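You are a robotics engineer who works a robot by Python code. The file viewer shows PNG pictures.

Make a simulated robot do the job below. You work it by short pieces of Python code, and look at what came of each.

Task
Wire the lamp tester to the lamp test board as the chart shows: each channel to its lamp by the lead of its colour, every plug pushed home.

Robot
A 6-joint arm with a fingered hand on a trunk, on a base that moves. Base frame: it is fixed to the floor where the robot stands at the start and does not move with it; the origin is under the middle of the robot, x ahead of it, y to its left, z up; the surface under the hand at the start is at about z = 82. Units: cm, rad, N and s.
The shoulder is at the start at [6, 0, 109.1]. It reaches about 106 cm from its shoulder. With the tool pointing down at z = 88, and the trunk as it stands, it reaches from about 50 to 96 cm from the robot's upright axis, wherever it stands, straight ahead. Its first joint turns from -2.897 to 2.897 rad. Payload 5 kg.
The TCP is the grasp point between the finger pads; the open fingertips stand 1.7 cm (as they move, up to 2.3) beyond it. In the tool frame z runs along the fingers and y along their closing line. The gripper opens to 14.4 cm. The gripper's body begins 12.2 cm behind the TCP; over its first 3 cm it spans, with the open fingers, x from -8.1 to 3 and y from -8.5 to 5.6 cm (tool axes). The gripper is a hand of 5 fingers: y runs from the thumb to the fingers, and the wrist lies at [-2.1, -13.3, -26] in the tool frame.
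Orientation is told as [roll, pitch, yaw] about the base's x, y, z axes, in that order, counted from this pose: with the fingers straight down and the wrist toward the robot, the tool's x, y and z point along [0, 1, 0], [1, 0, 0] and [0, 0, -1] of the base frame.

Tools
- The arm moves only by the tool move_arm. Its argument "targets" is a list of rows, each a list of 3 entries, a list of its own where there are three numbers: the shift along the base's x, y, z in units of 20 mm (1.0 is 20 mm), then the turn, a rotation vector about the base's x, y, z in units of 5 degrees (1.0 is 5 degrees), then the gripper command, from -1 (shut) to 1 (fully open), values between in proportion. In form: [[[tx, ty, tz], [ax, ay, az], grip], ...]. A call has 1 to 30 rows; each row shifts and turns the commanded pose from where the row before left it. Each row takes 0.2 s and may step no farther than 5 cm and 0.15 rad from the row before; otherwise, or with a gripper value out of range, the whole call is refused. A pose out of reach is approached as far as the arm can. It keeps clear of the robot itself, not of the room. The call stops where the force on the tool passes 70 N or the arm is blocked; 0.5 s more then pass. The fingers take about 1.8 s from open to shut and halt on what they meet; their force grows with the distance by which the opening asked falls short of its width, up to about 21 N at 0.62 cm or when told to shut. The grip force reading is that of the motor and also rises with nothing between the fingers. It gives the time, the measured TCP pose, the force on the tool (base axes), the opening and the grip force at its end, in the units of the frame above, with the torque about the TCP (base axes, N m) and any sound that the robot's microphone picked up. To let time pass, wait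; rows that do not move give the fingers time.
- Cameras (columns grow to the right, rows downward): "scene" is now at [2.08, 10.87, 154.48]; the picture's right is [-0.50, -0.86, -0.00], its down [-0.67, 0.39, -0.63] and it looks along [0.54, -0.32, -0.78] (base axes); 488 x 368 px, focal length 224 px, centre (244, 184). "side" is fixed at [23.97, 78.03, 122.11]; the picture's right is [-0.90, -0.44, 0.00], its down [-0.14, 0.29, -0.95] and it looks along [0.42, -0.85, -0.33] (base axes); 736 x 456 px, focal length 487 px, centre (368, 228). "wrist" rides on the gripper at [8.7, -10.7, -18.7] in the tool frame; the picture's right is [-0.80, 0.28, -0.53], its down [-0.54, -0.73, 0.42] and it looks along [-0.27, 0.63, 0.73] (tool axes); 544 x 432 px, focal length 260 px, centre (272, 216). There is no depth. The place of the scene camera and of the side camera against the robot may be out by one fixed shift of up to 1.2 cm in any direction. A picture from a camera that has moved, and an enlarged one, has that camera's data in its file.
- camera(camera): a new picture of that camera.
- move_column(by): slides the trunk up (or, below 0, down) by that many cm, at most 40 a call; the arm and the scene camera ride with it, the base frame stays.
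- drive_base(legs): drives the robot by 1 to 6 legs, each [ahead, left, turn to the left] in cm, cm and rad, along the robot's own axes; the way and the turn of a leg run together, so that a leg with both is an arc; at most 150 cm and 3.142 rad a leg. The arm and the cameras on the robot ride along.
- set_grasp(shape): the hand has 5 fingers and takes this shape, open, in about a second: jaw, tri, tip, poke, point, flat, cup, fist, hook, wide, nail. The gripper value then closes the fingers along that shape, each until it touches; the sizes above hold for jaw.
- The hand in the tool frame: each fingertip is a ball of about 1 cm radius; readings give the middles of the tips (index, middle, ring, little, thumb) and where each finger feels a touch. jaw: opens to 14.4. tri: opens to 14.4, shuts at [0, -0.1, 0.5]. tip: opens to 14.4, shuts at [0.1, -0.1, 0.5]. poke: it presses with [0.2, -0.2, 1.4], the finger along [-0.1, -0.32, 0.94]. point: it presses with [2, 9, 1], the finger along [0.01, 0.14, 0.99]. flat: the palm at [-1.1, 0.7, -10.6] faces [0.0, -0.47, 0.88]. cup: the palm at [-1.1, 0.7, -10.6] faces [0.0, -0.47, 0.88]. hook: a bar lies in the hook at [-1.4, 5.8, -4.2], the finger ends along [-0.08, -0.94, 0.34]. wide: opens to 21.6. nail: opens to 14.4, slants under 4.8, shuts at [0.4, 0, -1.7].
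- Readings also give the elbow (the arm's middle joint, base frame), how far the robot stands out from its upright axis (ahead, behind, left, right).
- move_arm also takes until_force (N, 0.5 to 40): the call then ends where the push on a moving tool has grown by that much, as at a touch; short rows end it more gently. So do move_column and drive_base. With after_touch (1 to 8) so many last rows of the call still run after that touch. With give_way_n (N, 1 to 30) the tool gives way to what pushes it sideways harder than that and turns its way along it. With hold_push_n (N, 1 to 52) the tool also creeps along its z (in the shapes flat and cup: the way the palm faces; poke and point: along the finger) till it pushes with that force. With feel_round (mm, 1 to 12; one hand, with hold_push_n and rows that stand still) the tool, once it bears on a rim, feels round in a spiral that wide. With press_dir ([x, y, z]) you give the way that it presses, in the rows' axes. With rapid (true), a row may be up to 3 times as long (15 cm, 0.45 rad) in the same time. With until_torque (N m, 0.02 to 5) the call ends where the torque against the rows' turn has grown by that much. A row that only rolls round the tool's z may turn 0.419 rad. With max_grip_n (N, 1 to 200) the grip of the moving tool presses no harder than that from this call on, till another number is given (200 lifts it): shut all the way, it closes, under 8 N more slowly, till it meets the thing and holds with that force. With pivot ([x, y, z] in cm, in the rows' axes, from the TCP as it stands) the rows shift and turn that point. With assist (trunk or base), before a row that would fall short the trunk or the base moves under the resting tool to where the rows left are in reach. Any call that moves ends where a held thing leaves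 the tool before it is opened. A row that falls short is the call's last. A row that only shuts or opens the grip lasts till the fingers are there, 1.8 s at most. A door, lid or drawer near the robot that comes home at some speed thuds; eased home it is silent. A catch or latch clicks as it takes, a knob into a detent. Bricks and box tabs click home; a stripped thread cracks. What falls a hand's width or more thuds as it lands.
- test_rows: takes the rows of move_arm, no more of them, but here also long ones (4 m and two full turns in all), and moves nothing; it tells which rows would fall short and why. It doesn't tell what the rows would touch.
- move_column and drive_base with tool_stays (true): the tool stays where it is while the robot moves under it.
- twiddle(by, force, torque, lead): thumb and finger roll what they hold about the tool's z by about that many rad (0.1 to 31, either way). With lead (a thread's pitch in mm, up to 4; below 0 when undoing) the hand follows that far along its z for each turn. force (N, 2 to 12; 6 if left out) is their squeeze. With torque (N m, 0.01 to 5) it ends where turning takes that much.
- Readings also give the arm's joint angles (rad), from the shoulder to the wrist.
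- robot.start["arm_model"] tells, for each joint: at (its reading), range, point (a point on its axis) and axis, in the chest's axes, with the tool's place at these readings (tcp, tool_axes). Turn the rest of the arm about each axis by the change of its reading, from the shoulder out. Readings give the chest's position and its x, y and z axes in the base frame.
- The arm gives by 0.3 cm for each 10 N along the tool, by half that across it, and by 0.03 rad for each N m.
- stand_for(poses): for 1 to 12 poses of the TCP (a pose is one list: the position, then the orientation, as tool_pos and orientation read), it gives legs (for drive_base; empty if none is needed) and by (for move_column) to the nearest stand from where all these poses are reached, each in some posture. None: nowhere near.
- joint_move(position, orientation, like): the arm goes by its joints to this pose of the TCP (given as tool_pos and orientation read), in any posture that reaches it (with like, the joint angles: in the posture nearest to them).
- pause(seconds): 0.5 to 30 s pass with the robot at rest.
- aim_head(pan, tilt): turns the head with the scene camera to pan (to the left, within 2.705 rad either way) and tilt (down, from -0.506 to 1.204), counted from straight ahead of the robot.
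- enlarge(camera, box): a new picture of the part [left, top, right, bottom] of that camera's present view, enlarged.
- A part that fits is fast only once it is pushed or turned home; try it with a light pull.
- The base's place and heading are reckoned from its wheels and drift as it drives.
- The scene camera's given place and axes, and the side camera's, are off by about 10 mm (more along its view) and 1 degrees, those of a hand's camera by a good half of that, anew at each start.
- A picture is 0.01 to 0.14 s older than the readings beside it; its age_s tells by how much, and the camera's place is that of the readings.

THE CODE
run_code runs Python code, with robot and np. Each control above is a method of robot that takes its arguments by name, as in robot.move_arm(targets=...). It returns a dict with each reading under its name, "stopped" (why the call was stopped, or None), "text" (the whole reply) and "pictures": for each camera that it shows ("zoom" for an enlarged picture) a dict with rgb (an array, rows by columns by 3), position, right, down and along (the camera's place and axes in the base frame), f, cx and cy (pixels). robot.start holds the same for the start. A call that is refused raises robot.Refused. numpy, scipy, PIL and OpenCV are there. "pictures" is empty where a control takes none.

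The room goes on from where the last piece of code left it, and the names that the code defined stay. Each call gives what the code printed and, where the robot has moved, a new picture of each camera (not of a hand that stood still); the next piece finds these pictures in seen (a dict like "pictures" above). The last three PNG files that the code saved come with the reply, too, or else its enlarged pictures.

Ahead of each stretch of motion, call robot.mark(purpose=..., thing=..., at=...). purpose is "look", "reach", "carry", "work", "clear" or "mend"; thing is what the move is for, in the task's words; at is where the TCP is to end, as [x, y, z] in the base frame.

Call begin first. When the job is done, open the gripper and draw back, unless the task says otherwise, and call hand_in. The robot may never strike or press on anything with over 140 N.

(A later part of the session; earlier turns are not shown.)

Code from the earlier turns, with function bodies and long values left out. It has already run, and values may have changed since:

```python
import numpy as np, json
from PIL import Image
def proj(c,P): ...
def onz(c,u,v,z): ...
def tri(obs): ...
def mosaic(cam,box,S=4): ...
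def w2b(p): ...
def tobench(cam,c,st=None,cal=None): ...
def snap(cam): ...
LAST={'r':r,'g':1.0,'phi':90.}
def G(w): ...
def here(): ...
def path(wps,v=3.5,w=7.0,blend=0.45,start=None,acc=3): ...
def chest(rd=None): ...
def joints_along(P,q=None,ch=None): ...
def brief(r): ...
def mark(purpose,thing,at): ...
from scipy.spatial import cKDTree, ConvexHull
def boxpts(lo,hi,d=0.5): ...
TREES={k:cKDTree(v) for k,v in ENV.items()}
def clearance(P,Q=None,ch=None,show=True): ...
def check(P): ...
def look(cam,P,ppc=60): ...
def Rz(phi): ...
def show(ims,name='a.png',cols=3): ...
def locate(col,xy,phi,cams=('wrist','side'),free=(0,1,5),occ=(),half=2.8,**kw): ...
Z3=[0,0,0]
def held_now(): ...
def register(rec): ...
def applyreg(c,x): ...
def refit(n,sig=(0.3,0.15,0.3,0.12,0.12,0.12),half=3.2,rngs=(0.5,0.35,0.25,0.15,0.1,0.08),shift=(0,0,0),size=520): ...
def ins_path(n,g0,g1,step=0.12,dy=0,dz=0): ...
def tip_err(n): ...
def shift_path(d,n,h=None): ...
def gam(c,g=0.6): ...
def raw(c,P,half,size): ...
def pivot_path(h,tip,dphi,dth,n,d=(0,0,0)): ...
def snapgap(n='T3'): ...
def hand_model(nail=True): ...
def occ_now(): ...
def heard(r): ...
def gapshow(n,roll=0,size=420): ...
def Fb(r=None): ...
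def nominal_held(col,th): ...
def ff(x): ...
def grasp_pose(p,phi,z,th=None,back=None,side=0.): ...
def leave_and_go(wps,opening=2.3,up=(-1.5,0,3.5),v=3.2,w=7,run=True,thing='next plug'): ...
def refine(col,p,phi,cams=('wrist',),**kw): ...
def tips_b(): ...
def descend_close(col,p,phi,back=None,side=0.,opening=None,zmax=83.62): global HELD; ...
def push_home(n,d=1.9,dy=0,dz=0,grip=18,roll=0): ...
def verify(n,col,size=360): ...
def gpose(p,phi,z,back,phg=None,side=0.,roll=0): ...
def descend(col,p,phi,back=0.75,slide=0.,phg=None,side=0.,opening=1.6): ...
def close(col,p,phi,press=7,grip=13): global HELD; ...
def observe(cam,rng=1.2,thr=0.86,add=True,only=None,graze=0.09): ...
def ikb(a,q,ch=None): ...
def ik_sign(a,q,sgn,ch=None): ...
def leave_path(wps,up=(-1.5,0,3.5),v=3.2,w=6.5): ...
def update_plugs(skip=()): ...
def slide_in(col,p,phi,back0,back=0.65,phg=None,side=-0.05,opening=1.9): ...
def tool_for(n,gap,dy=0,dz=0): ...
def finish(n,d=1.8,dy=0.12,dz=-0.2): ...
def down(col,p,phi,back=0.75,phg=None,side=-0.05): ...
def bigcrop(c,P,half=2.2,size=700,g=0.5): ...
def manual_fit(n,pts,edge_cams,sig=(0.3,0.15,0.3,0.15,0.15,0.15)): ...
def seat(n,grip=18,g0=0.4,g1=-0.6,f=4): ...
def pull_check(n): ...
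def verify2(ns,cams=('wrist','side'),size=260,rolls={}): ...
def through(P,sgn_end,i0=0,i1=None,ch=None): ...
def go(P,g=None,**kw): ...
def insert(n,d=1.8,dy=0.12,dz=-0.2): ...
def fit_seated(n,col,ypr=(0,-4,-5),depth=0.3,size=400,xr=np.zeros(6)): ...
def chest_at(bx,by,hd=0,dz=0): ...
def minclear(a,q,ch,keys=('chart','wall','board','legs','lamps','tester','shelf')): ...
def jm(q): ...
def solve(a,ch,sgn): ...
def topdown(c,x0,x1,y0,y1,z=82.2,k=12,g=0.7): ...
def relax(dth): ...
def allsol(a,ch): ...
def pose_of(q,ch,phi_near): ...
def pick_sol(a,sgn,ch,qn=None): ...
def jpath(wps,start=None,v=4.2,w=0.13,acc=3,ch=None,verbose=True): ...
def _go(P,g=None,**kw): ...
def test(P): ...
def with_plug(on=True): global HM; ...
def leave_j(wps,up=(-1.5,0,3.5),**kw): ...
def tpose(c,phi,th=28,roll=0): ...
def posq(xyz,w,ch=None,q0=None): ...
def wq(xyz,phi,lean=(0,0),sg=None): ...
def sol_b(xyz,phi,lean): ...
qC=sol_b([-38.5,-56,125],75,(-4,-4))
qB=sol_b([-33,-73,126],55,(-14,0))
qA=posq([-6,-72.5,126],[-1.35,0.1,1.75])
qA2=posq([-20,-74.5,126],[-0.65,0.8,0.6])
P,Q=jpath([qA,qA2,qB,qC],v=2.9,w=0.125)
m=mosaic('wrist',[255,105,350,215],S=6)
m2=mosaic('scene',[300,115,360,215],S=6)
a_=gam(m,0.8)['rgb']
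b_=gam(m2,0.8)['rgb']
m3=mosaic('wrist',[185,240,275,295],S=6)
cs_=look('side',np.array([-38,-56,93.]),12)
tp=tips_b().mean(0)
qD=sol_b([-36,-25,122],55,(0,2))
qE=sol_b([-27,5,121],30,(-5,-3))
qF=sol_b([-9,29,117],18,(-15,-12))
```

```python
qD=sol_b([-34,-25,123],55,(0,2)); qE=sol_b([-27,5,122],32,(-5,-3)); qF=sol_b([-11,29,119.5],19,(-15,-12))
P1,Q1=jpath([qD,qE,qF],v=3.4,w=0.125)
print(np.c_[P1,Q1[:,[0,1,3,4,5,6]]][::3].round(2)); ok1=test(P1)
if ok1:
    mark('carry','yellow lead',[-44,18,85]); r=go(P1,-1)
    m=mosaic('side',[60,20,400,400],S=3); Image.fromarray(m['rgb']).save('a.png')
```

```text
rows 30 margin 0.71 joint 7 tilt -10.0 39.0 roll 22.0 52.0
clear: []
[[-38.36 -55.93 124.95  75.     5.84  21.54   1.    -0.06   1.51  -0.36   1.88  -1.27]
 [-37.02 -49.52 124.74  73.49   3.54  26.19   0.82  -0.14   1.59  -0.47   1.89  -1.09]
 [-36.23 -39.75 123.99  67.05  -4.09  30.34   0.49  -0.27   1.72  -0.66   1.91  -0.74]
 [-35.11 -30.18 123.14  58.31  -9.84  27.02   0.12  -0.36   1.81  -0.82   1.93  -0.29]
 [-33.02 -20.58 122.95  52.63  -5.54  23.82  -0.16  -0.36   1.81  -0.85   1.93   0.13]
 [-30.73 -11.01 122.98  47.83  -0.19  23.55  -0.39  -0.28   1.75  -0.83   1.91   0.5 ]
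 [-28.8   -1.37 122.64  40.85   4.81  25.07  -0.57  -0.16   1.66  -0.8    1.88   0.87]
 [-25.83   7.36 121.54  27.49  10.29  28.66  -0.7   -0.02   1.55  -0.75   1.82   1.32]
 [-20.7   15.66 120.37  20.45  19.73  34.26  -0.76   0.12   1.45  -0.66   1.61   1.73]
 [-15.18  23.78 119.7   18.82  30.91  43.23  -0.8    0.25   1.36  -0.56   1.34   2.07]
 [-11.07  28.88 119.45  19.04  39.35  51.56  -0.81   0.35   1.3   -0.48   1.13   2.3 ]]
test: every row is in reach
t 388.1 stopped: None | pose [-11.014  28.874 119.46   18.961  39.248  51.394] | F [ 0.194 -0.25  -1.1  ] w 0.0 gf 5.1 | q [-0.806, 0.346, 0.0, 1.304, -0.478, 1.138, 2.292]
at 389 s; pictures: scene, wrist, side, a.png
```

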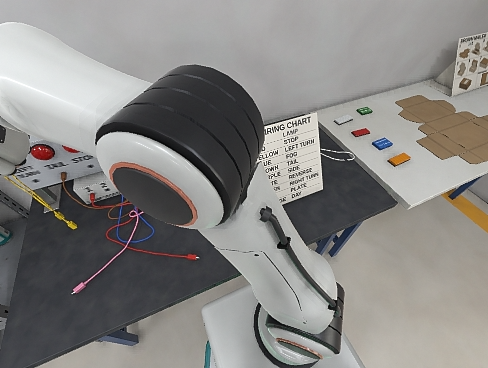

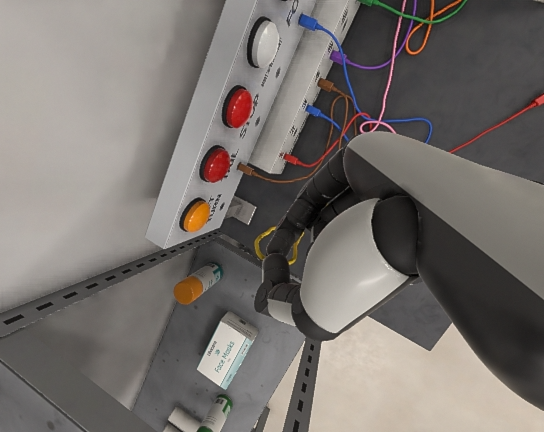

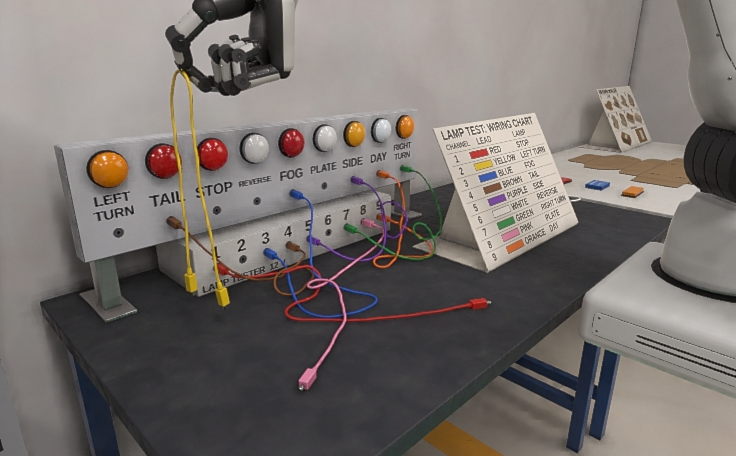

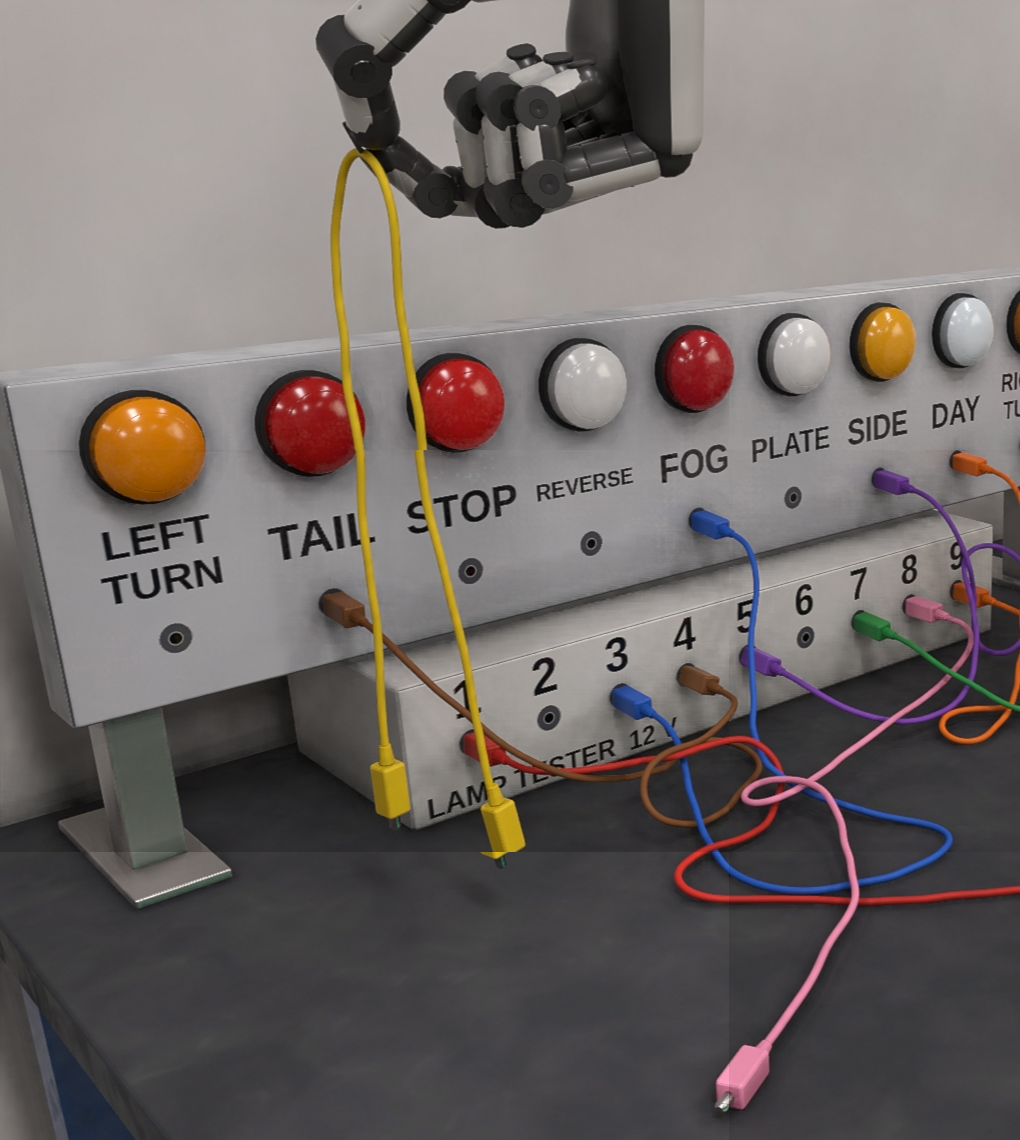

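```python
qG=sol_b([-13.5,28,113.5],21,(-15,-10)); qH=sol_b([-28,20,99],24,(-15,2)); qI=sol_b([-41,13,86.5],26,(-14,8)); qJ=sol_b([-43,12,83.2],26,(-15,7))
P,Q=jpath([qG,qH,qI,qJ],v=2.4,w=0.11)
print(np.c_[P,Q[:,[0,1,3,4,5,6]]][::3].round(2))
o=clearance(P,Q,show=False)
if (not o or o[0][0]>0.6) and test(P):
    mark('carry','yellow lead',P[-1]); r=go(P,-1)
    m=mosaic('side',[150,200,520,430],S=3); Image.fromarray(m['rgb']).save('a.png')
```

```text
rows 24 margin 0.24 joint 7 tilt 16.0 39.0 roll -0.0 51.0
clear: [(1.6, 'thumbtip', 'table', 24), (1.7, 'indextip', 'table', 24), (2.3, 'thumb', 'table', 24), (2.6, 'index', 'table', 24)]
[[-11.01  28.87 119.46  18.96  39.25  51.39  -0.8    0.34   1.31  -0.47   1.13   2.29]
 [-12.63  28.52 114.97  20.67  38.63  46.35  -0.84   0.33   1.41  -0.54   1.08   2.33]
 [-16.43  27.05 109.1   21.17  34.43  37.48  -0.9    0.32   1.54  -0.67   1.1    2.35]
 [-20.84  24.1  104.29  21.88  30.12  25.85  -0.98   0.31   1.65  -0.85   1.21   2.37]
 [-25.93  20.98 100.32  23.42  26.47  14.94  -1.08   0.3    1.77  -1.     1.33   2.38]
 [-31.41  19.29  96.03  24.75  22.28  10.15  -1.17   0.31   1.87  -1.02   1.37   2.41]
 [-36.28  17.11  91.23  25.63  18.38   5.48  -1.25   0.35   1.95  -1.03   1.39   2.46]
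 [-40.64  13.68  86.71  25.99  15.84   0.36  -1.33   0.4    2.04  -1.03   1.4    2.55]
 [-43.05  12.23  83.    26.    18.86   0.91  -1.4    0.43   2.13  -1.03   1.28   2.76]]
test: every row is in reach
t 396.7 stopped: None | pose [-43.108  12.225  83.07   25.837  19.137   0.917] | F [ 0.327 -0.627  0.5  ] w 0.0 gf 5.3 | q [-1.405, 0.436, 0.0, 2.131, -1.031, 1.283, 2.763]
at 397 s; pictures: scene, wrist, side, a.png
```

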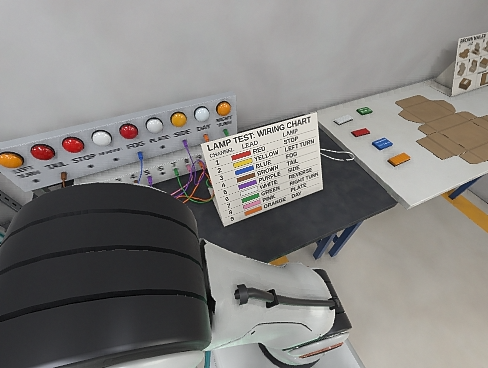

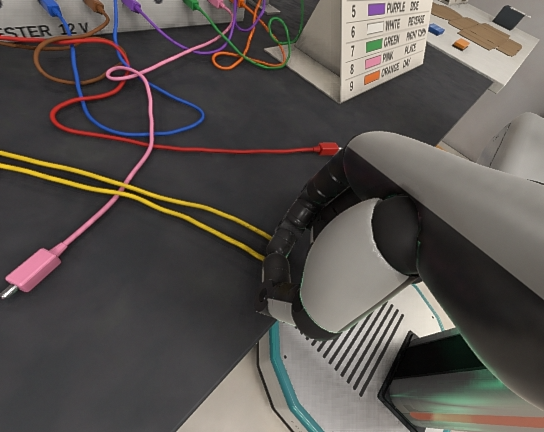

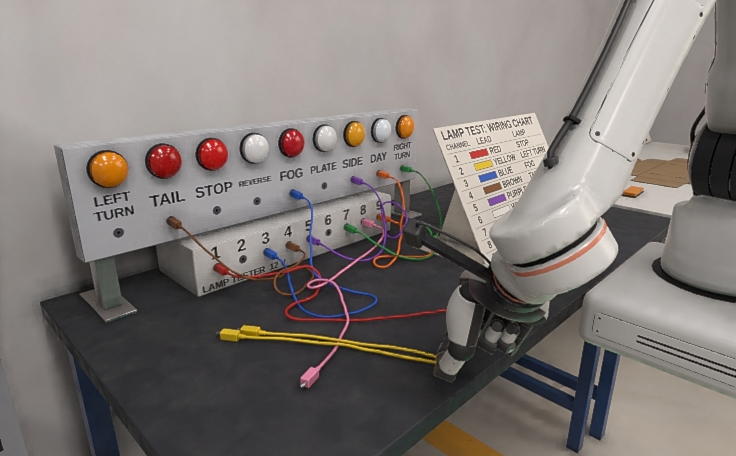

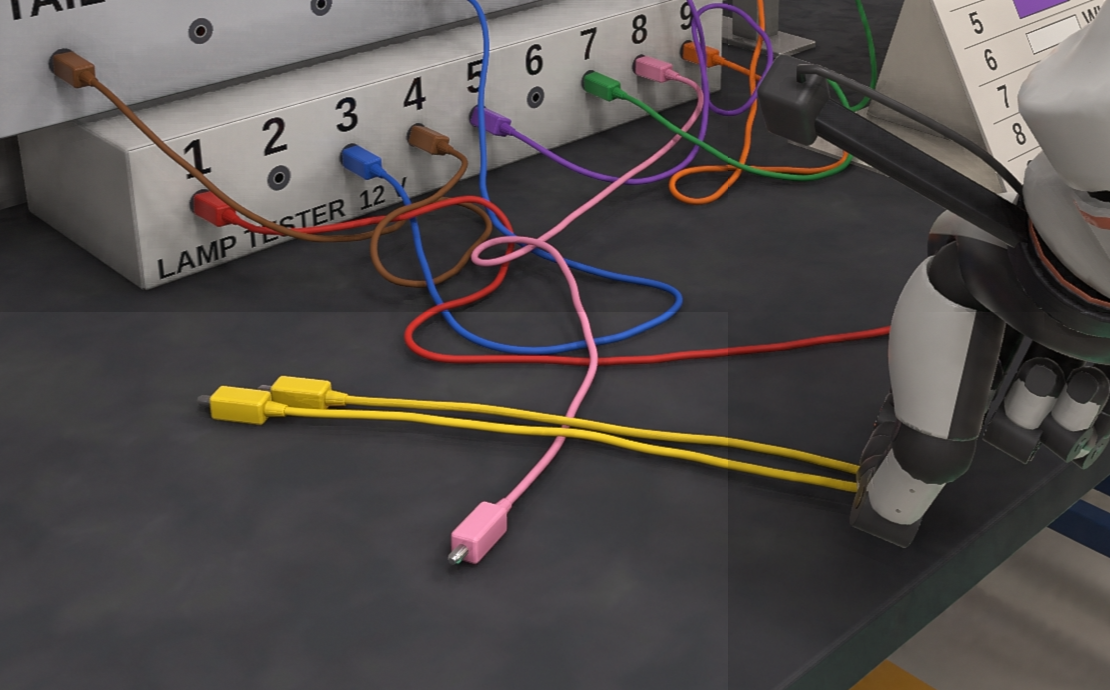

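```python
sd=tobench('side',snap('side'))
g1=onz(sd,150+240/3,200+405/3,82.6); g2=onz(sd,150+302/3,200+392/3,82.6); print(g1,g2)
py1,phy1,i1=locate('yellow',g1[:2],28,cams=('side',))
py2,phy2,i2=locate('yellow',g2[:2],28,cams=('side',))
print((py2-py1)@Rz(phy1)); show(i1+i2)
Image.fromarray(topdown(tobench('side',m),-46,-6,5,40,z=82.4,k=22)).save('b.png')
```

```text
[-15.761  27.819  82.6  ] [-16.871  24.969  82.6  ]
fit yellow n [80] inl 0.93 moved [-0.044  0.001  0.082]
  -> [-15.8  27.8  82.6] 32.7
fit yellow n [46] inl 0.98 moved [-0.091  0.201  0.105]
  -> [-17.046  25.104  82.6  ] 34.0
[-2.506 -1.595  0.   ]
at 397 s; pictures: a.png, b.png
```

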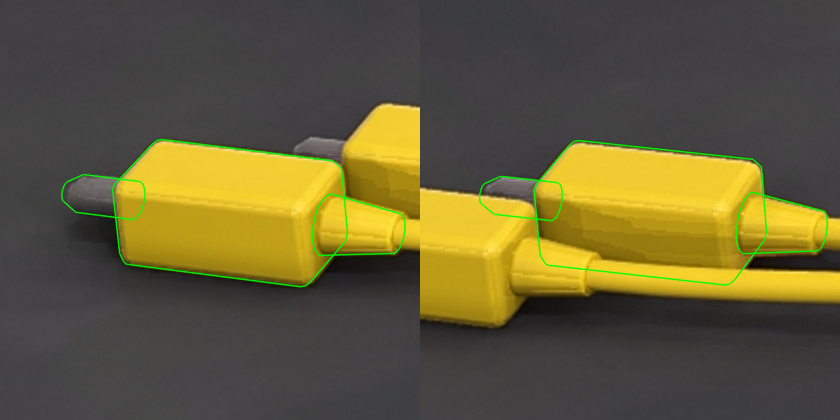

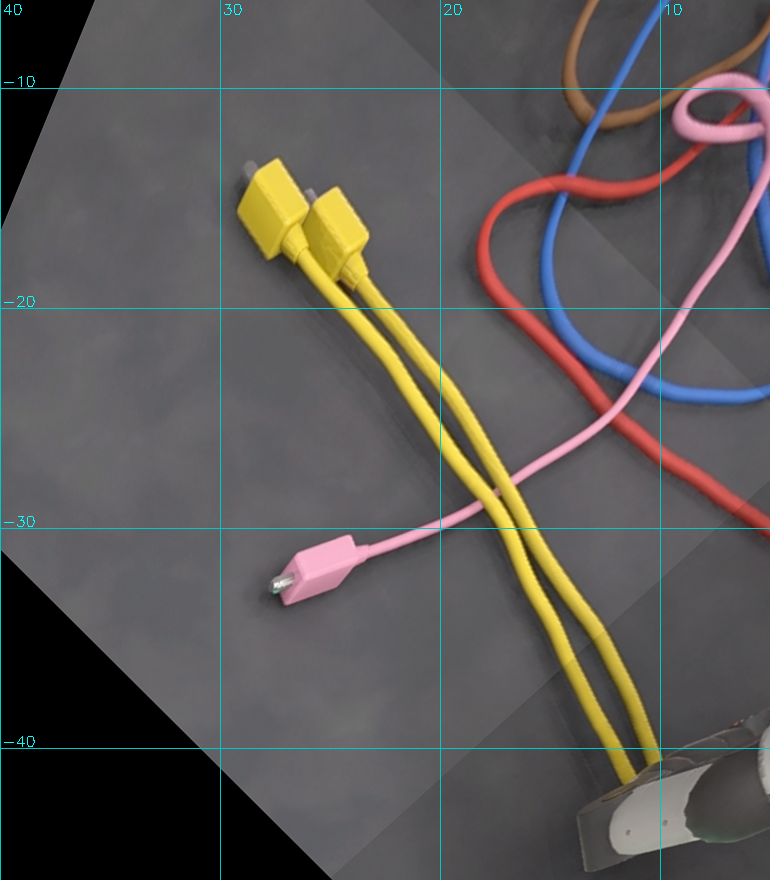

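```python
h=here(); c0=np.array([-15.8,27.8]); v0=h[:2]-c0; W=[]
for k in(1,2,3):
    an=np.radians(21*k/3); Rr=np.array([[np.cos(an),-np.sin(an)],[np.sin(an),np.cos(an)]])
    W.append(np.r_[c0+Rr@v0*(1-0.004*k),h[2],h[3]-24*k/3,h[4]-4*k/3,h[5]])
P=path(W,v=1.8,w=4.5); Q=check(P); print(Q[:,6].max(),Q[:,3].max())
if Q[:,6].max()<2.95 and test(P):
    mark('carry','yellow lead',P[-1]); r=go(P,-1)
    m=mosaic('side',[150,200,520,430],S=3); Image.fromarray(m['rgb']).save('a.png')
```

```text
rows 9 ik err 0.0 min|q6| 1.28 max dq 0.05 q end [-1.094  0.448  0.     2.084 -0.92   1.364  2.701]
clear: [(1.7, 'indextip', 'table', 0), (1.7, 'thumbtip', 'table', 0), (2.4, 'thumb', 'table', 0), (2.7, 'index', 'table', 4)]
2.764529214202085 2.1343521824281684
test: every row is in reach
t 398.8 stopped: None | pose [-35.527   3.718  83.03    2.116  14.61    1.146] | F [ 0.355 -0.405  0.2  ] w 0.0 gf 5.0 | q [-1.093, 0.443, 0.0, 2.084, -0.915, 1.361, 2.69]
at 399 s; pictures: scene, wrist, side, a.png
```

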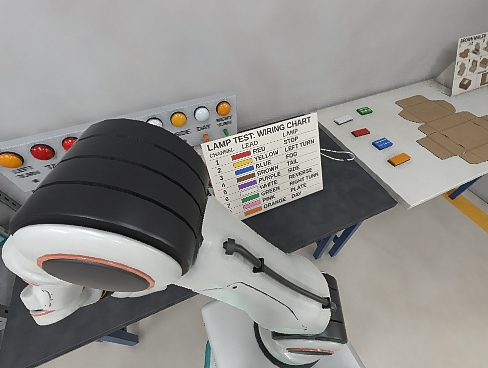

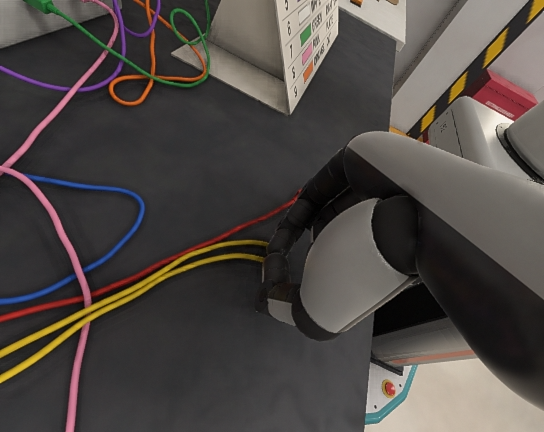

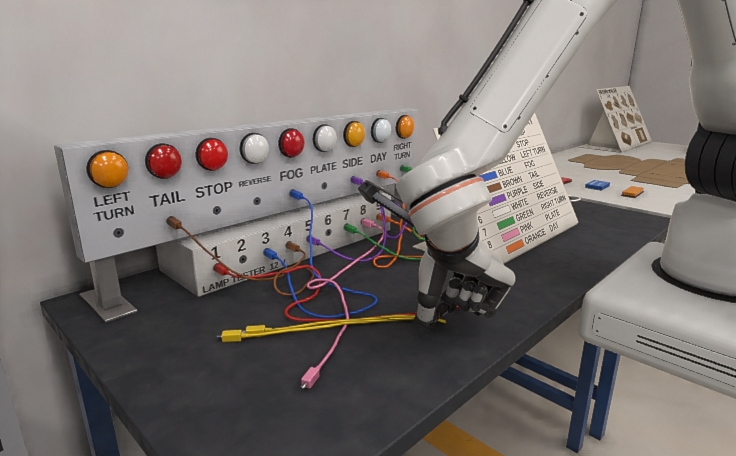

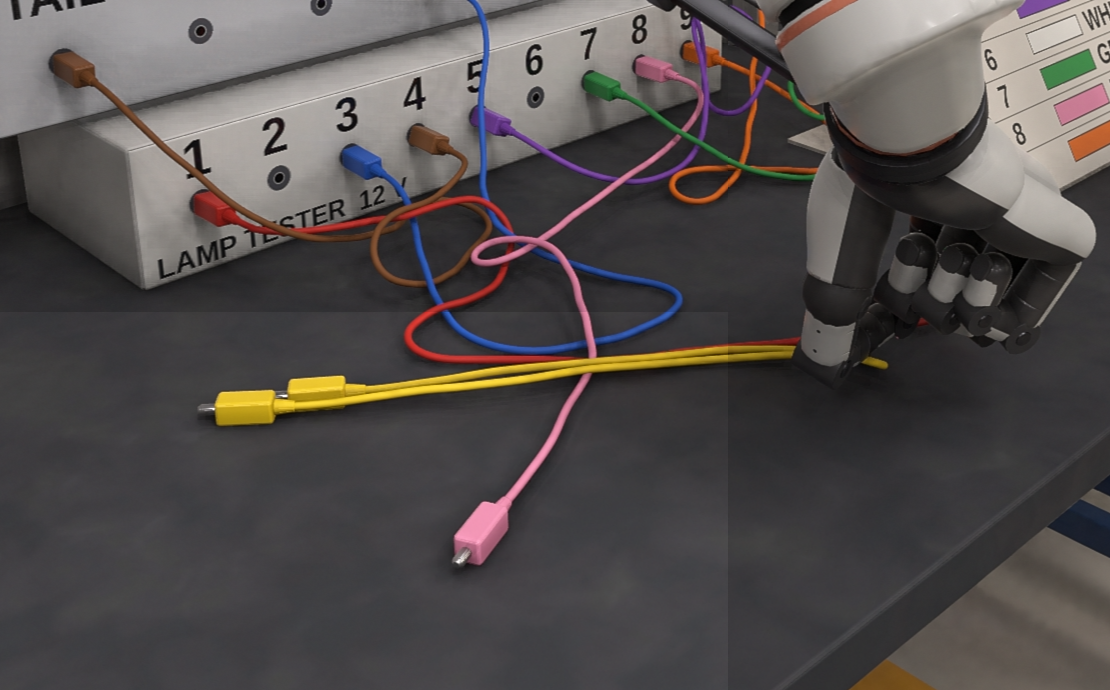

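```python
g1=onz(sd,150+245/3,200+408/3,82.6); g2=onz(sd,150+316/3,200+392/3,82.6); print(g1,g2)
py1,phy1,i1=locate('yellow',g1[:2],48,cams=('side',))
py2,phy2,i2=locate('yellow',g2[:2],48,cams=('side',))
print((py2-py1)@Rz(phy1)); show(i1+i2)
```

```text
[-16.181  27.787  82.6  ] [-17.368  24.468  82.6  ]
fit yellow n [88] inl 0.91 moved [-0.025 -0.009  0.019]
  -> [-16.191  27.762  82.6  ] 49.1
fit yellow n [81] inl 0.81 moved [-0.054  0.171  0.068]
  -> [-17.532  24.542  82.6  ] 51.9
[-3.312 -1.095  0.   ]
at 399 s; pictures: a.png
```

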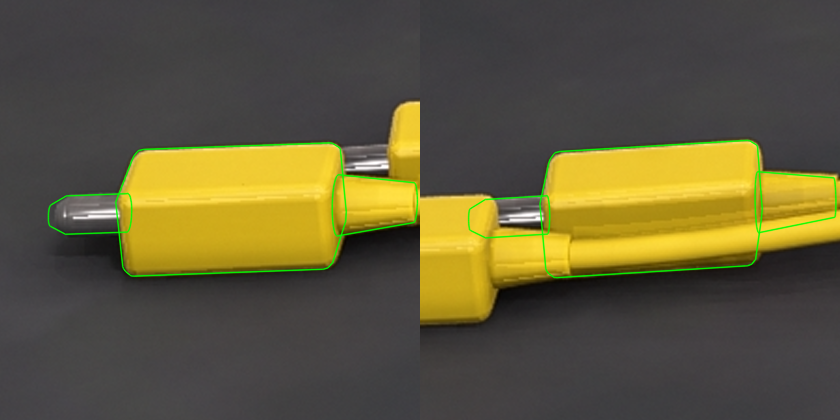

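```python
cU=np.array([-17,-81,82.6])
c1=look('scene',cU,60); c2=look('side',cU,60)
b1=bigcrop(c1,cU,9,700,0.8); b2=bigcrop(c2,cU,9,700,0.8)
show([b1['rgb'],b2['rgb']],'a.png')
Image.fromarray(topdown(c1,-28,-4,-90,-68,k=32)).save('b.png')
```

```text
at 399 s; pictures: a.png, b.png
```

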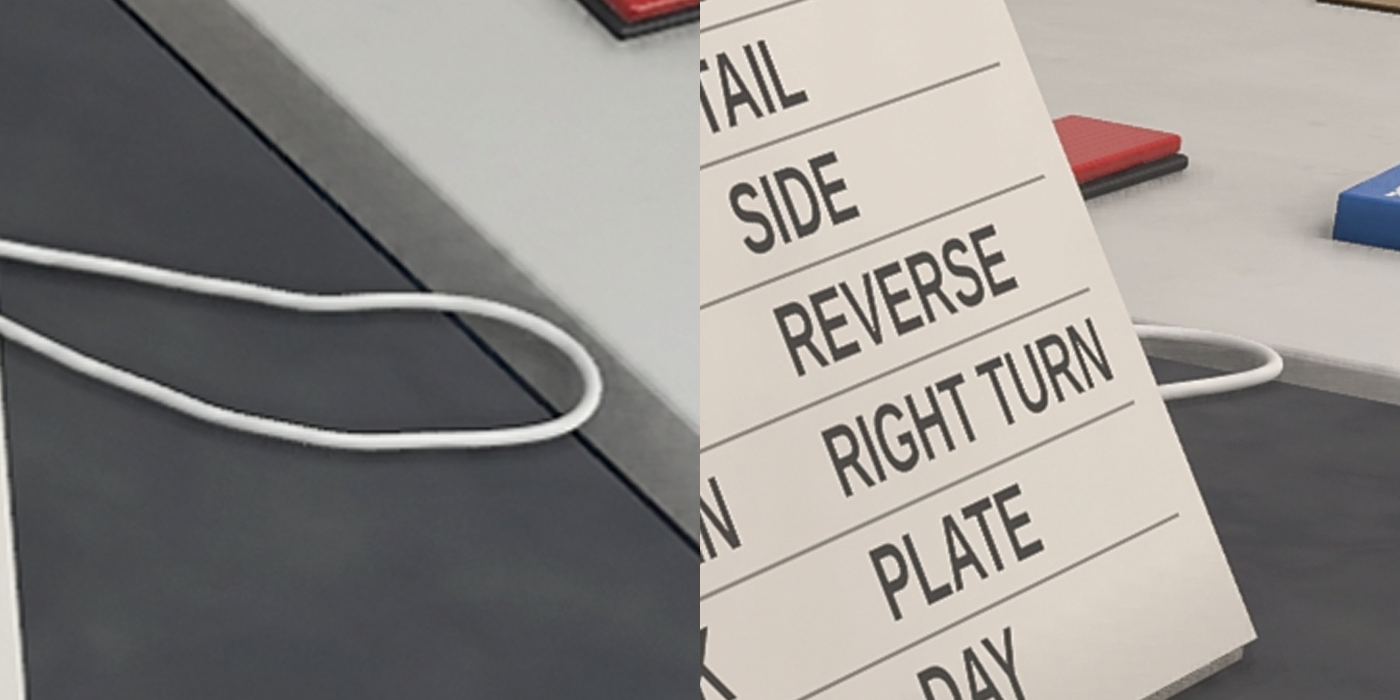

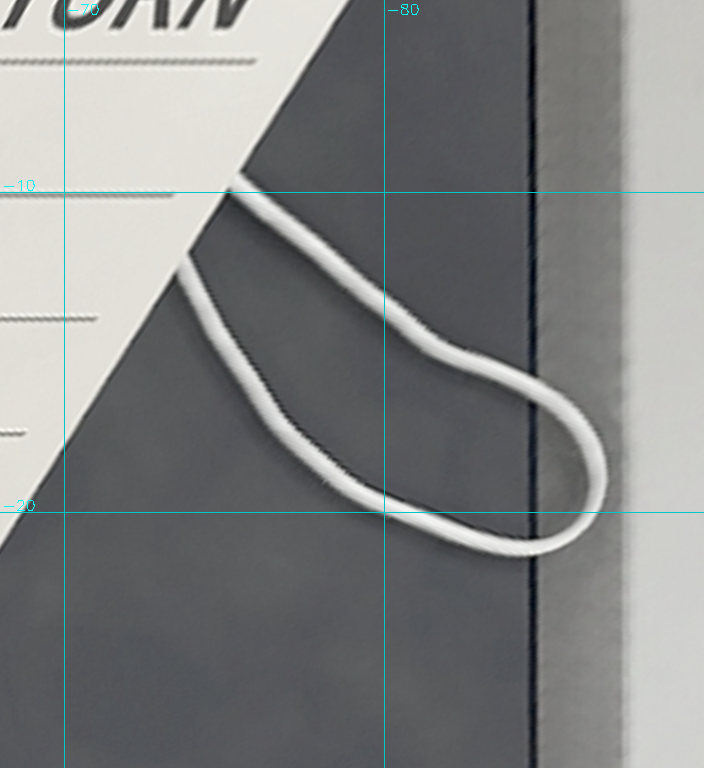

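```python
sc=tobench('scene',snap('scene')); sd=tobench('side',snap('side'))
for nm,(u,v),(u2,v2) in(('blue box',(381,143),(597,183)),('orange lens',(398,158),(632,189)),('red lens',(360,131),(562,180))):
    print(nm,tri([(sc,u,v),(sd,u2,v2)]))
cw_=np.array([-20.2,-81.4,82.25]); TH=25
hov=gpose(cw_,60,85.6,0.6); ch=chest(); qh=pick_sol(hov,-1,ch); print(qh)
h=here(); q0=np.array(LAST['r']['joint angles'])
pre=np.array([h,h,h+[0,0,0.1,0,0,0],h+[0,0,0.5,0,0,0]]); Qp,_=joints_along(pre)
wps=[ikb(h+[0.8,0,5,0,0,0],q0)[0],np.array([-0.5,-0.05,0,2.05,-1.1,1.3,2.2]),np.array([0.3,-0.08,0,1.9,-1.5,0.35,2.25]),np.array([0.98,0.5,0,1.45,-1.9,-0.55,2.45]),qh]
P,Q=jpath(wps,start=(pre[-1],Qp[-1]),v=4.8,w=0.14); P=np.vstack([pre[:-1],P]); Q=np.vstack([Qp[:-1],Q])
print(np.c_[P,Q[:,[0,1,3,4,5,6]]][::3].round(2)); test(P[:31]); test(P); show([np.zeros((10,10,3),np.uint8)])
```

```text
blue box (array([ -19.058, -102.489,   83.703]), [np.float64(0.15436959165826453), np.float64(0.15436959165825212)])
orange lens (array([ -29.879, -101.465,   83.943]), [np.float64(0.18306200155991637), np.float64(0.18306200155993196)])
red lens (array([  -8.265, -100.01 ,   83.444]), [np.float64(0.5368153178010242), np.float64(0.5368153178010212)])
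[ 1.165  0.962  0.     1.201 -1.909 -1.026  2.325]
rows 35 margin 0.36 joint 7 tilt 15.0 50.0 roll -29.0 10.0
clear: [(0.3, 'indextip', 'table2', 35), (0.4, 'index', 'table2', 35), (1.0, 'index', 'chart', 10), (1.0, 'indextip', 'chart', 10), (1.4, 'curled', 'table2', 35), (2.2, 'indextip', 'table', 0), (2.2, 'thumbtip', 'table', 0), (2.4, 'curled', 'chart', 10), (2.4, 'thumbtip', 'table2', 35)]
[[-35.53   3.72  83.03   2.12  14.61   1.15  -1.09   0.44   2.09  -0.91   1.36   2.69]
 [-35.53   3.72  83.53   2.12  14.61   1.15  -1.09   0.43   2.09  -0.92   1.37   2.68]
 [-31.97   4.16  91.88   5.18  15.63   4.25  -1.03   0.25   2.07  -0.97   1.47   2.48]
 [-22.9   -1.3  100.9    6.67  21.09   9.5   -0.79   0.06   2.06  -1.03   1.41   2.29]
 [-15.46 -11.56 106.91   3.63  27.8    9.61  -0.53  -0.05   2.05  -1.09   1.32   2.2 ]
 [ -8.5  -22.89 111.52   2.56  36.11   5.65  -0.29  -0.06   2.03  -1.19   1.13   2.2 ]
 [ -2.52 -33.59 118.43   7.57  45.08  -2.81  -0.04  -0.07   1.99  -1.31   0.82   2.22]
 [  0.11 -44.62 126.69  14.4   49.69 -16.34   0.23  -0.08   1.92  -1.46   0.44   2.24]
 [ -0.82 -57.69 130.02  21.47  44.21 -27.9    0.53   0.     1.8   -1.64   0.08   2.3 ]
 [ -3.04 -69.71 123.28  29.81  33.41 -27.22   0.75   0.21   1.65  -1.79  -0.21   2.39]
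 [ -7.47 -78.36 113.16  36.59  26.37 -20.09   0.93   0.42   1.5   -1.89  -0.45   2.44]
 [-13.08 -82.69 101.06  45.01  23.86 -10.57   1.06   0.65   1.36  -1.9   -0.72   2.43]
 [-18.75 -82.61  88.22  55.68  24.19  -2.25   1.15   0.88   1.24  -1.91  -0.96   2.36]]
test: every row is in reach
test: every row is in reach
at 399 s; pictures: scene, wrist, side, a.png
```

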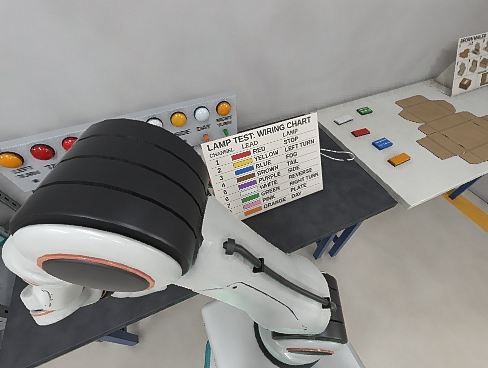

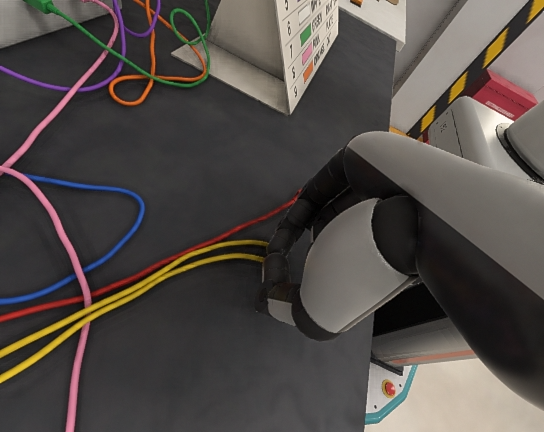

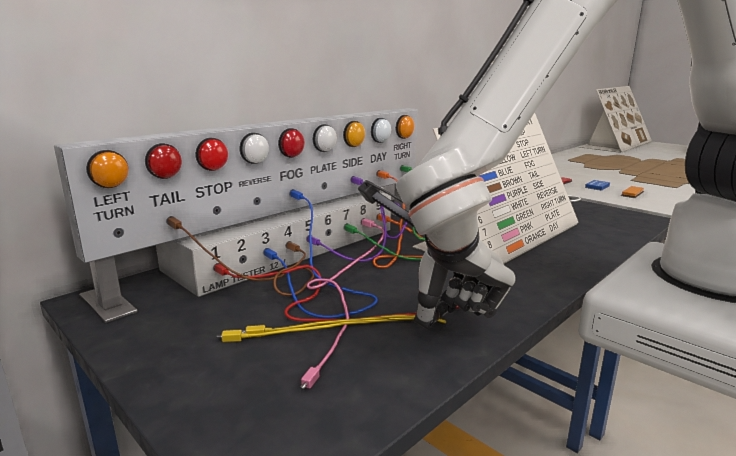

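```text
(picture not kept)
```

```python
TREES['table2']=cKDTree(np.vstack([boxpts(np.array([-48,-110,81.]),np.array([18,-87,82.3]),0.7),boxpts(np.array([-35,-107,82.]),np.array([-3,-96.5,84.8]),0.7)]))
wps=[ikb(h+[0.5,0,5,0,0,0],q0)[0],np.array([-0.58,-0.24,0,2.12,-1.1,1.38,2.1]),np.array([0.3,-0.24,0,2.2,-1.5,0.42,2.15]),np.array([0.98,0.38,0,1.65,-1.88,-0.55,2.35]),qh]
P,Q=jpath(wps,start=(pre[-1],Qp[-1]),v=4.8,w=0.14); P=np.vstack([pre[:-1],P]); Q=np.vstack([Qp[:-1],Q])
print(P[::3].round(1)); o=[x for x in clearance(P,Q,show=False) if x[2] not in('table','table2')]
if (not o or o[0][0]>3) and test(P[:31]):
    mark('clear','yellow lead',P[5]); mark('reach','white lead',hov); r=go(P,G(1.9))
    c=look('wrist',cw_,40); cWh=c
    Image.fromarray(topdown(c,-27,-13,-89,-73,z=82.25,k=50)).save('a.png')
```

```text
rows 31 margin 0.36 joint 7 tilt 15.0 40.0 roll -23.0 12.0
clear: [(2.2, 'indextip', 'table', 0), (2.2, 'thumbtip', 'table', 0), (2.9, 'thumb', 'table', 0), (3.2, 'index', 'table', 0)]
[[-35.5   3.7  83.    2.1  14.6   1.1]
 [-35.5   3.7  83.5   2.1  14.6   1.1]
 [-32.9   4.6  92.4   6.2  15.6   4.7]
 [-26.2   0.8 104.2  11.5  22.2  11.3]
 [-20.4  -9.5 111.9   9.6  29.5  10.8]
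 [-14.4 -22.3 113.6   5.4  34.7   3.9]
 [ -9.7 -35.5 116.3   9.7  39.5  -7.1]
 [ -9.6 -48.2 118.7  19.   37.5 -19.3]
 [ -9.3 -61.9 117.   30.2  29.2 -22.7]
 [-12.  -73.4 109.2  40.1  22.9 -16.4]
 [-16.5 -80.   97.5  50.3  22.   -7.3]
 [-20.1 -81.7  85.5  58.8  24.6  -0.7]]
test: every row is in reach
t 407.9 stopped: None | pose [-20.266 -81.431  83.92   59.699  25.382  -0.057] | F [-0.548  0.655  0.6  ] w 1.96 gf 0.1 | q [1.162, 0.946, 0.0, 1.225, -1.899, -1.019, 2.318]
at 408 s; pictures: scene, wrist, side, a.png
```

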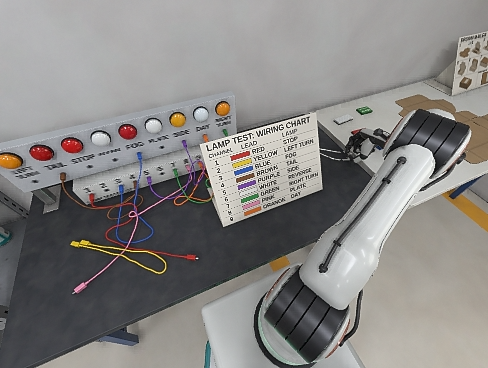

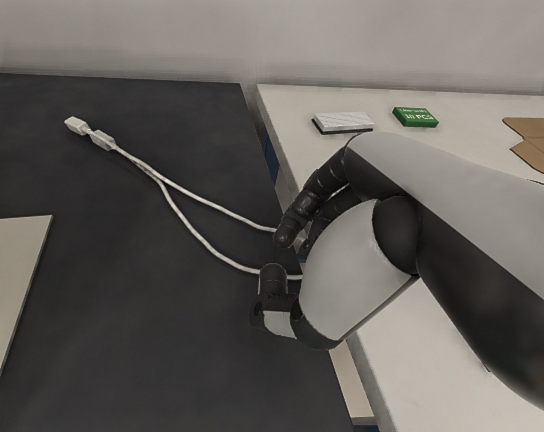

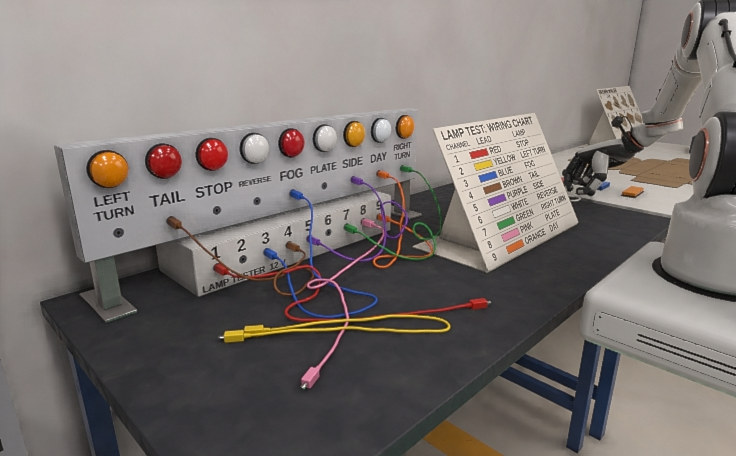

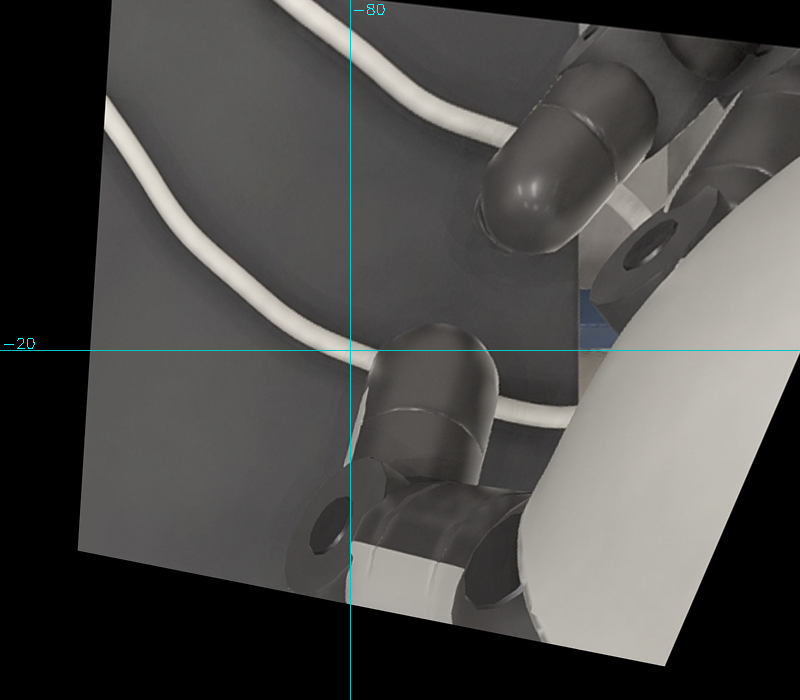

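```python
cw_=np.array([-20.7,-81.7,82.25]); TH=25
g=gpose(cw_,65,83.42,0.0); mark('reach','white lead',g)
r=go(path([g],v=0.55,w=2,acc=2),until_force=5); t=tips_b(); print(t,r.get('touch'))
c=look('wrist',cw_,50); i1=bigcrop(c,cw_,4.5,500,0.8)['rgb']
if t[:,2].mean()<83.65:
    g0=LAST['g']; r=robot.move_arm(targets=[[Z3,Z3,g0]]*2+[[Z3,Z3,-1]]*2,hold_push_n=5,press_dir=[0,0,-1],max_grip_n=12); LAST['r']=r; LAST['g']=-1; brief(r)
    print(tips_b(),r['fingertips'][0],r['fingertips'][4],r.get('touch'))
    c=look('wrist',cw_,50); i2=bigcrop(c,cw_,4.5,500,0.8)['rgb']
    h=here(); a=h+[0.2,0.8,4,0,0,0]; mark('carry','white lead',a)
    r=go(path([a],v=0.8,w=2,acc=2),-1); print(r['fingertips'][0],r['fingertips'][4],r.get('touch'))
    c=look('side',tips_b().mean(0),35); show([i1,i2,bigcrop(c,tips_b().mean(0),7,500,0.8)['rgb']],'a.png')
```

```text
t 409.4 stopped: None | pose [-20.612 -81.32   81.8    65.084  25.038   0.401] | F [-0.594 -0.421 -0.6  ] w 1.96 gf 0.0 | q [1.168, 1.023, 0.0, 1.136, -1.909, -1.103, 2.299]
[[-18.902 -82.435  83.306]
 [-22.711 -80.836  83.572]] None
t 411.3 stopped: None | pose [-20.74  -81.439  81.59   65.027  24.866   0.172] | F [-0.828 -1.563  4.7  ] w 0.0 gf 10.4 | q [1.169, 1.03, 0.0, 1.134, -1.908, -1.098, 2.293]
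[[-20.229 -81.773  83.179]
 [-21.987 -81.239  83.385]] [0.59, 0.6, -1.48] [0.44, -1.22, -1.77] [[-0.11, -0.24, -0.69], None, None, None, [-0.18, -0.71, -0.63]]
t 413.2 stopped: None | pose [-20.379 -80.506  85.1    65.027  24.981   0.172] | F [0.183 0.383 0.   ] w 0.0 gf 5.2 | q [1.161, 0.949, 0.0, 1.182, -1.92, -1.115, 2.335]
[0.49, 0.54, -1.53] [0.44, -1.22, -1.77] None
at 413 s; pictures: scene, wrist, side, a.png
```

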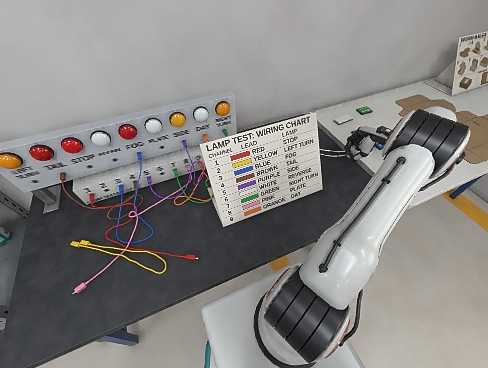

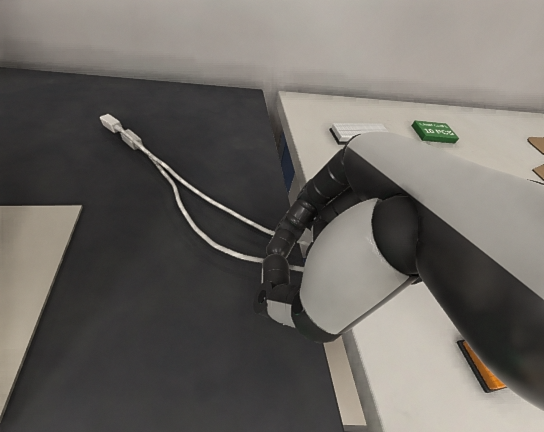

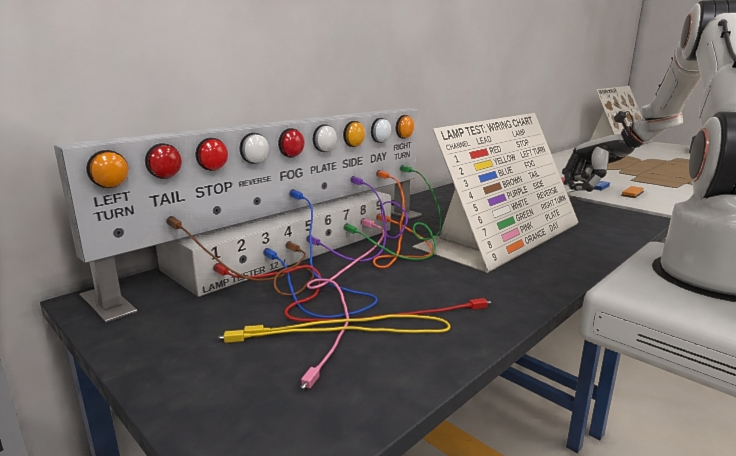

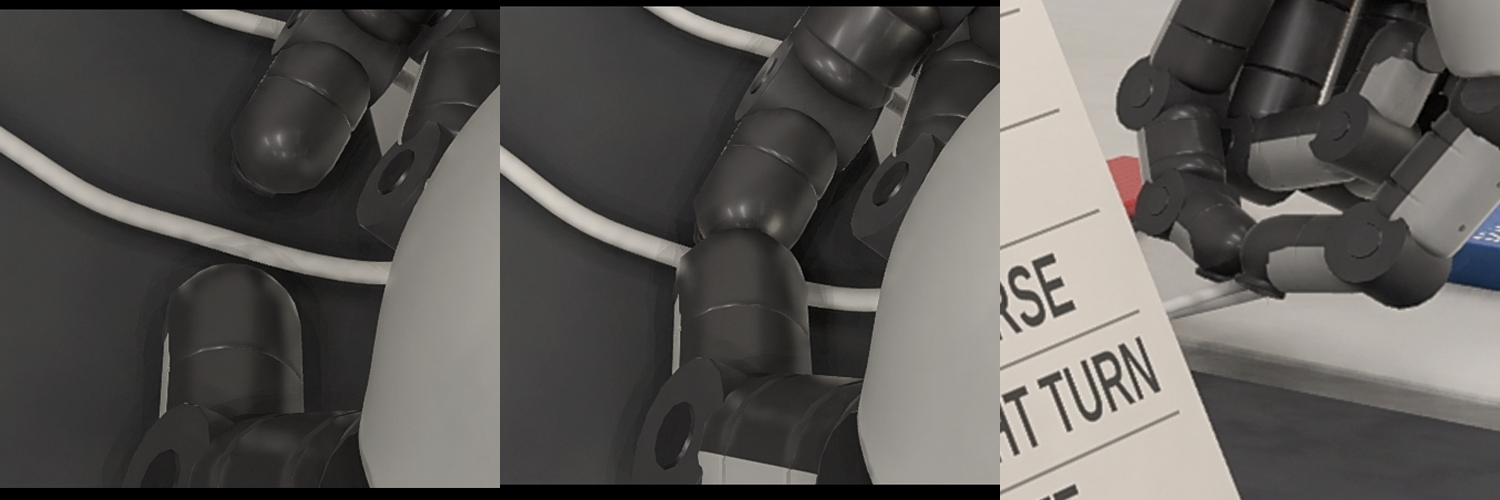

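```python
ch=chest()
q1=posq([-18,-77,98],[-1.85,-0.9,2.3]); qA=posq([-17,-75,114],[-1.35,0.05,1.75]); qA2=posq([-22,-75,125],[-0.65,0.8,0.7])
qB=sol_b([-33,-72,128],50,(-14,0)); qC=sol_b([-37.5,-54,128],62,(-4,-2))
P,Q=jpath([q1,qA,qA2,qB,qC],v=3.0,w=0.13); print(np.c_[P,Q[:,[0,1,3,4,5,6]]][::3].round(2)); ok=test(P[:31]) and test(P)
PW1=P; QW1=Q
qD=sol_b([-33,-26,128],45,(0,2)); qE=sol_b([-20,-7,128],20,(-9,0))
P2,Q2=jpath([qD,qE],start=(P[-1],Q[-1]),v=3.2,w=0.125); print(np.c_[P2,Q2[:,[0,1,3,4,5,6]]][::3].round(2)); test(np.vstack([P,P2[1:]])); show([np.zeros((10,10,3),np.uint8)])
```

```text
rows 37 margin 0.63 joint 4 tilt 3.0 25.0 roll -24.0 22.0
clear: [(3.7, 'thumbtip', 'table', 0), (3.8, 'indextip', 'table', 0)]
[[-20.38 -80.51  85.1   65.03  24.98   0.17   1.16   0.95   1.18  -1.92  -1.11   2.33]
 [-19.96 -78.83  90.78  62.42  24.17  -1.81   1.15   0.78   1.33  -1.9   -1.05   2.32]
 [-17.63 -76.72  99.14  54.4   23.36  -7.71   1.1    0.55   1.55  -1.84  -0.87   2.29]
 [-14.29 -74.81 107.2   43.27  22.97 -16.99   1.     0.32   1.74  -1.7   -0.56   2.15]
 [-15.35 -74.17 113.48  24.68  23.24 -23.59   0.87   0.1    1.92  -1.44  -0.09   1.86]
 [-20.37 -77.67 117.44   7.83  20.66 -22.16   0.83   0.05   1.86  -1.1    0.35   1.42]
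 [-21.83 -76.97 123.34   5.01  17.7  -17.09   0.82   0.03   1.68  -0.78   0.66   0.94]
 [-22.84 -73.42 125.49  12.19  12.75  -8.18   0.83   0.04   1.53  -0.54   0.93   0.46]
 [-25.97 -72.69 125.99  22.73   9.54  -0.23   0.94   0.08   1.4   -0.33   1.16  -0.01]
 [-29.83 -73.27 126.88  36.    10.35   4.21   1.08   0.15   1.28  -0.15   1.37  -0.49]
 [-32.96 -70.95 128.07  51.18  16.46   6.77   1.21   0.2    1.2   -0.03   1.66  -0.92]
 [-33.9  -62.1  128.59  58.3   13.23  13.78   1.1    0.07   1.31  -0.2    1.81  -0.98]
 [-36.95 -54.82 128.13  61.79   4.81  21.13   0.95  -0.09   1.45  -0.42   1.89  -1.  ]]
test: every row is in reach
test: would fall short: row 11, 12, 13, 14, 15, 16, 17, 18, 19, 20, 21, 22, 23, 24, 25, 26, 27, 28, 29, 30 (row 11: the arm can't take that pose from this posture; short by 3.7 cm and 0.175 rad; another posture of the arm reaches the last pose; with assist the robot looks for a place from which the rows are in reach)
rows 19 margin 0.73 joint 6 tilt -9.0 14.0 roll 20.0 29.0
clear: []
[[-37.5  -54.   128.    62.     3.41  22.12   0.93  -0.11   1.47  -0.46   1.9   -1.  ]
 [-36.46 -47.92 128.07  62.01   1.12  26.18   0.76  -0.17   1.52  -0.58   1.97  -0.89]
 [-35.63 -38.7  128.1   57.07  -5.53  29.47   0.44  -0.25   1.59  -0.79   2.06  -0.63]
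 [-33.98 -29.6  128.03  48.09  -9.37  25.87   0.1   -0.3    1.64  -0.96   2.12  -0.22]
 [-31.01 -20.98 127.96  39.99  -3.86  22.47  -0.15  -0.28   1.63  -0.97   2.11   0.23]
 [-26.05 -13.84 127.96  30.36   4.25  20.29  -0.33  -0.21   1.57  -0.96   2.03   0.69]
 [-20.7   -7.75 128.    21.18  13.15  21.56  -0.44  -0.11   1.49  -0.92   1.93   1.1 ]]
test: would fall short: row 7 (row 7: the arm can't take that pose from this posture; short by 0.8 cm and 0.052 rad; another posture of the arm reaches the last pose; with assist the robot looks for a place from which the rows are in reach)
at 413 s; pictures: scene, wrist, side, a.png
```

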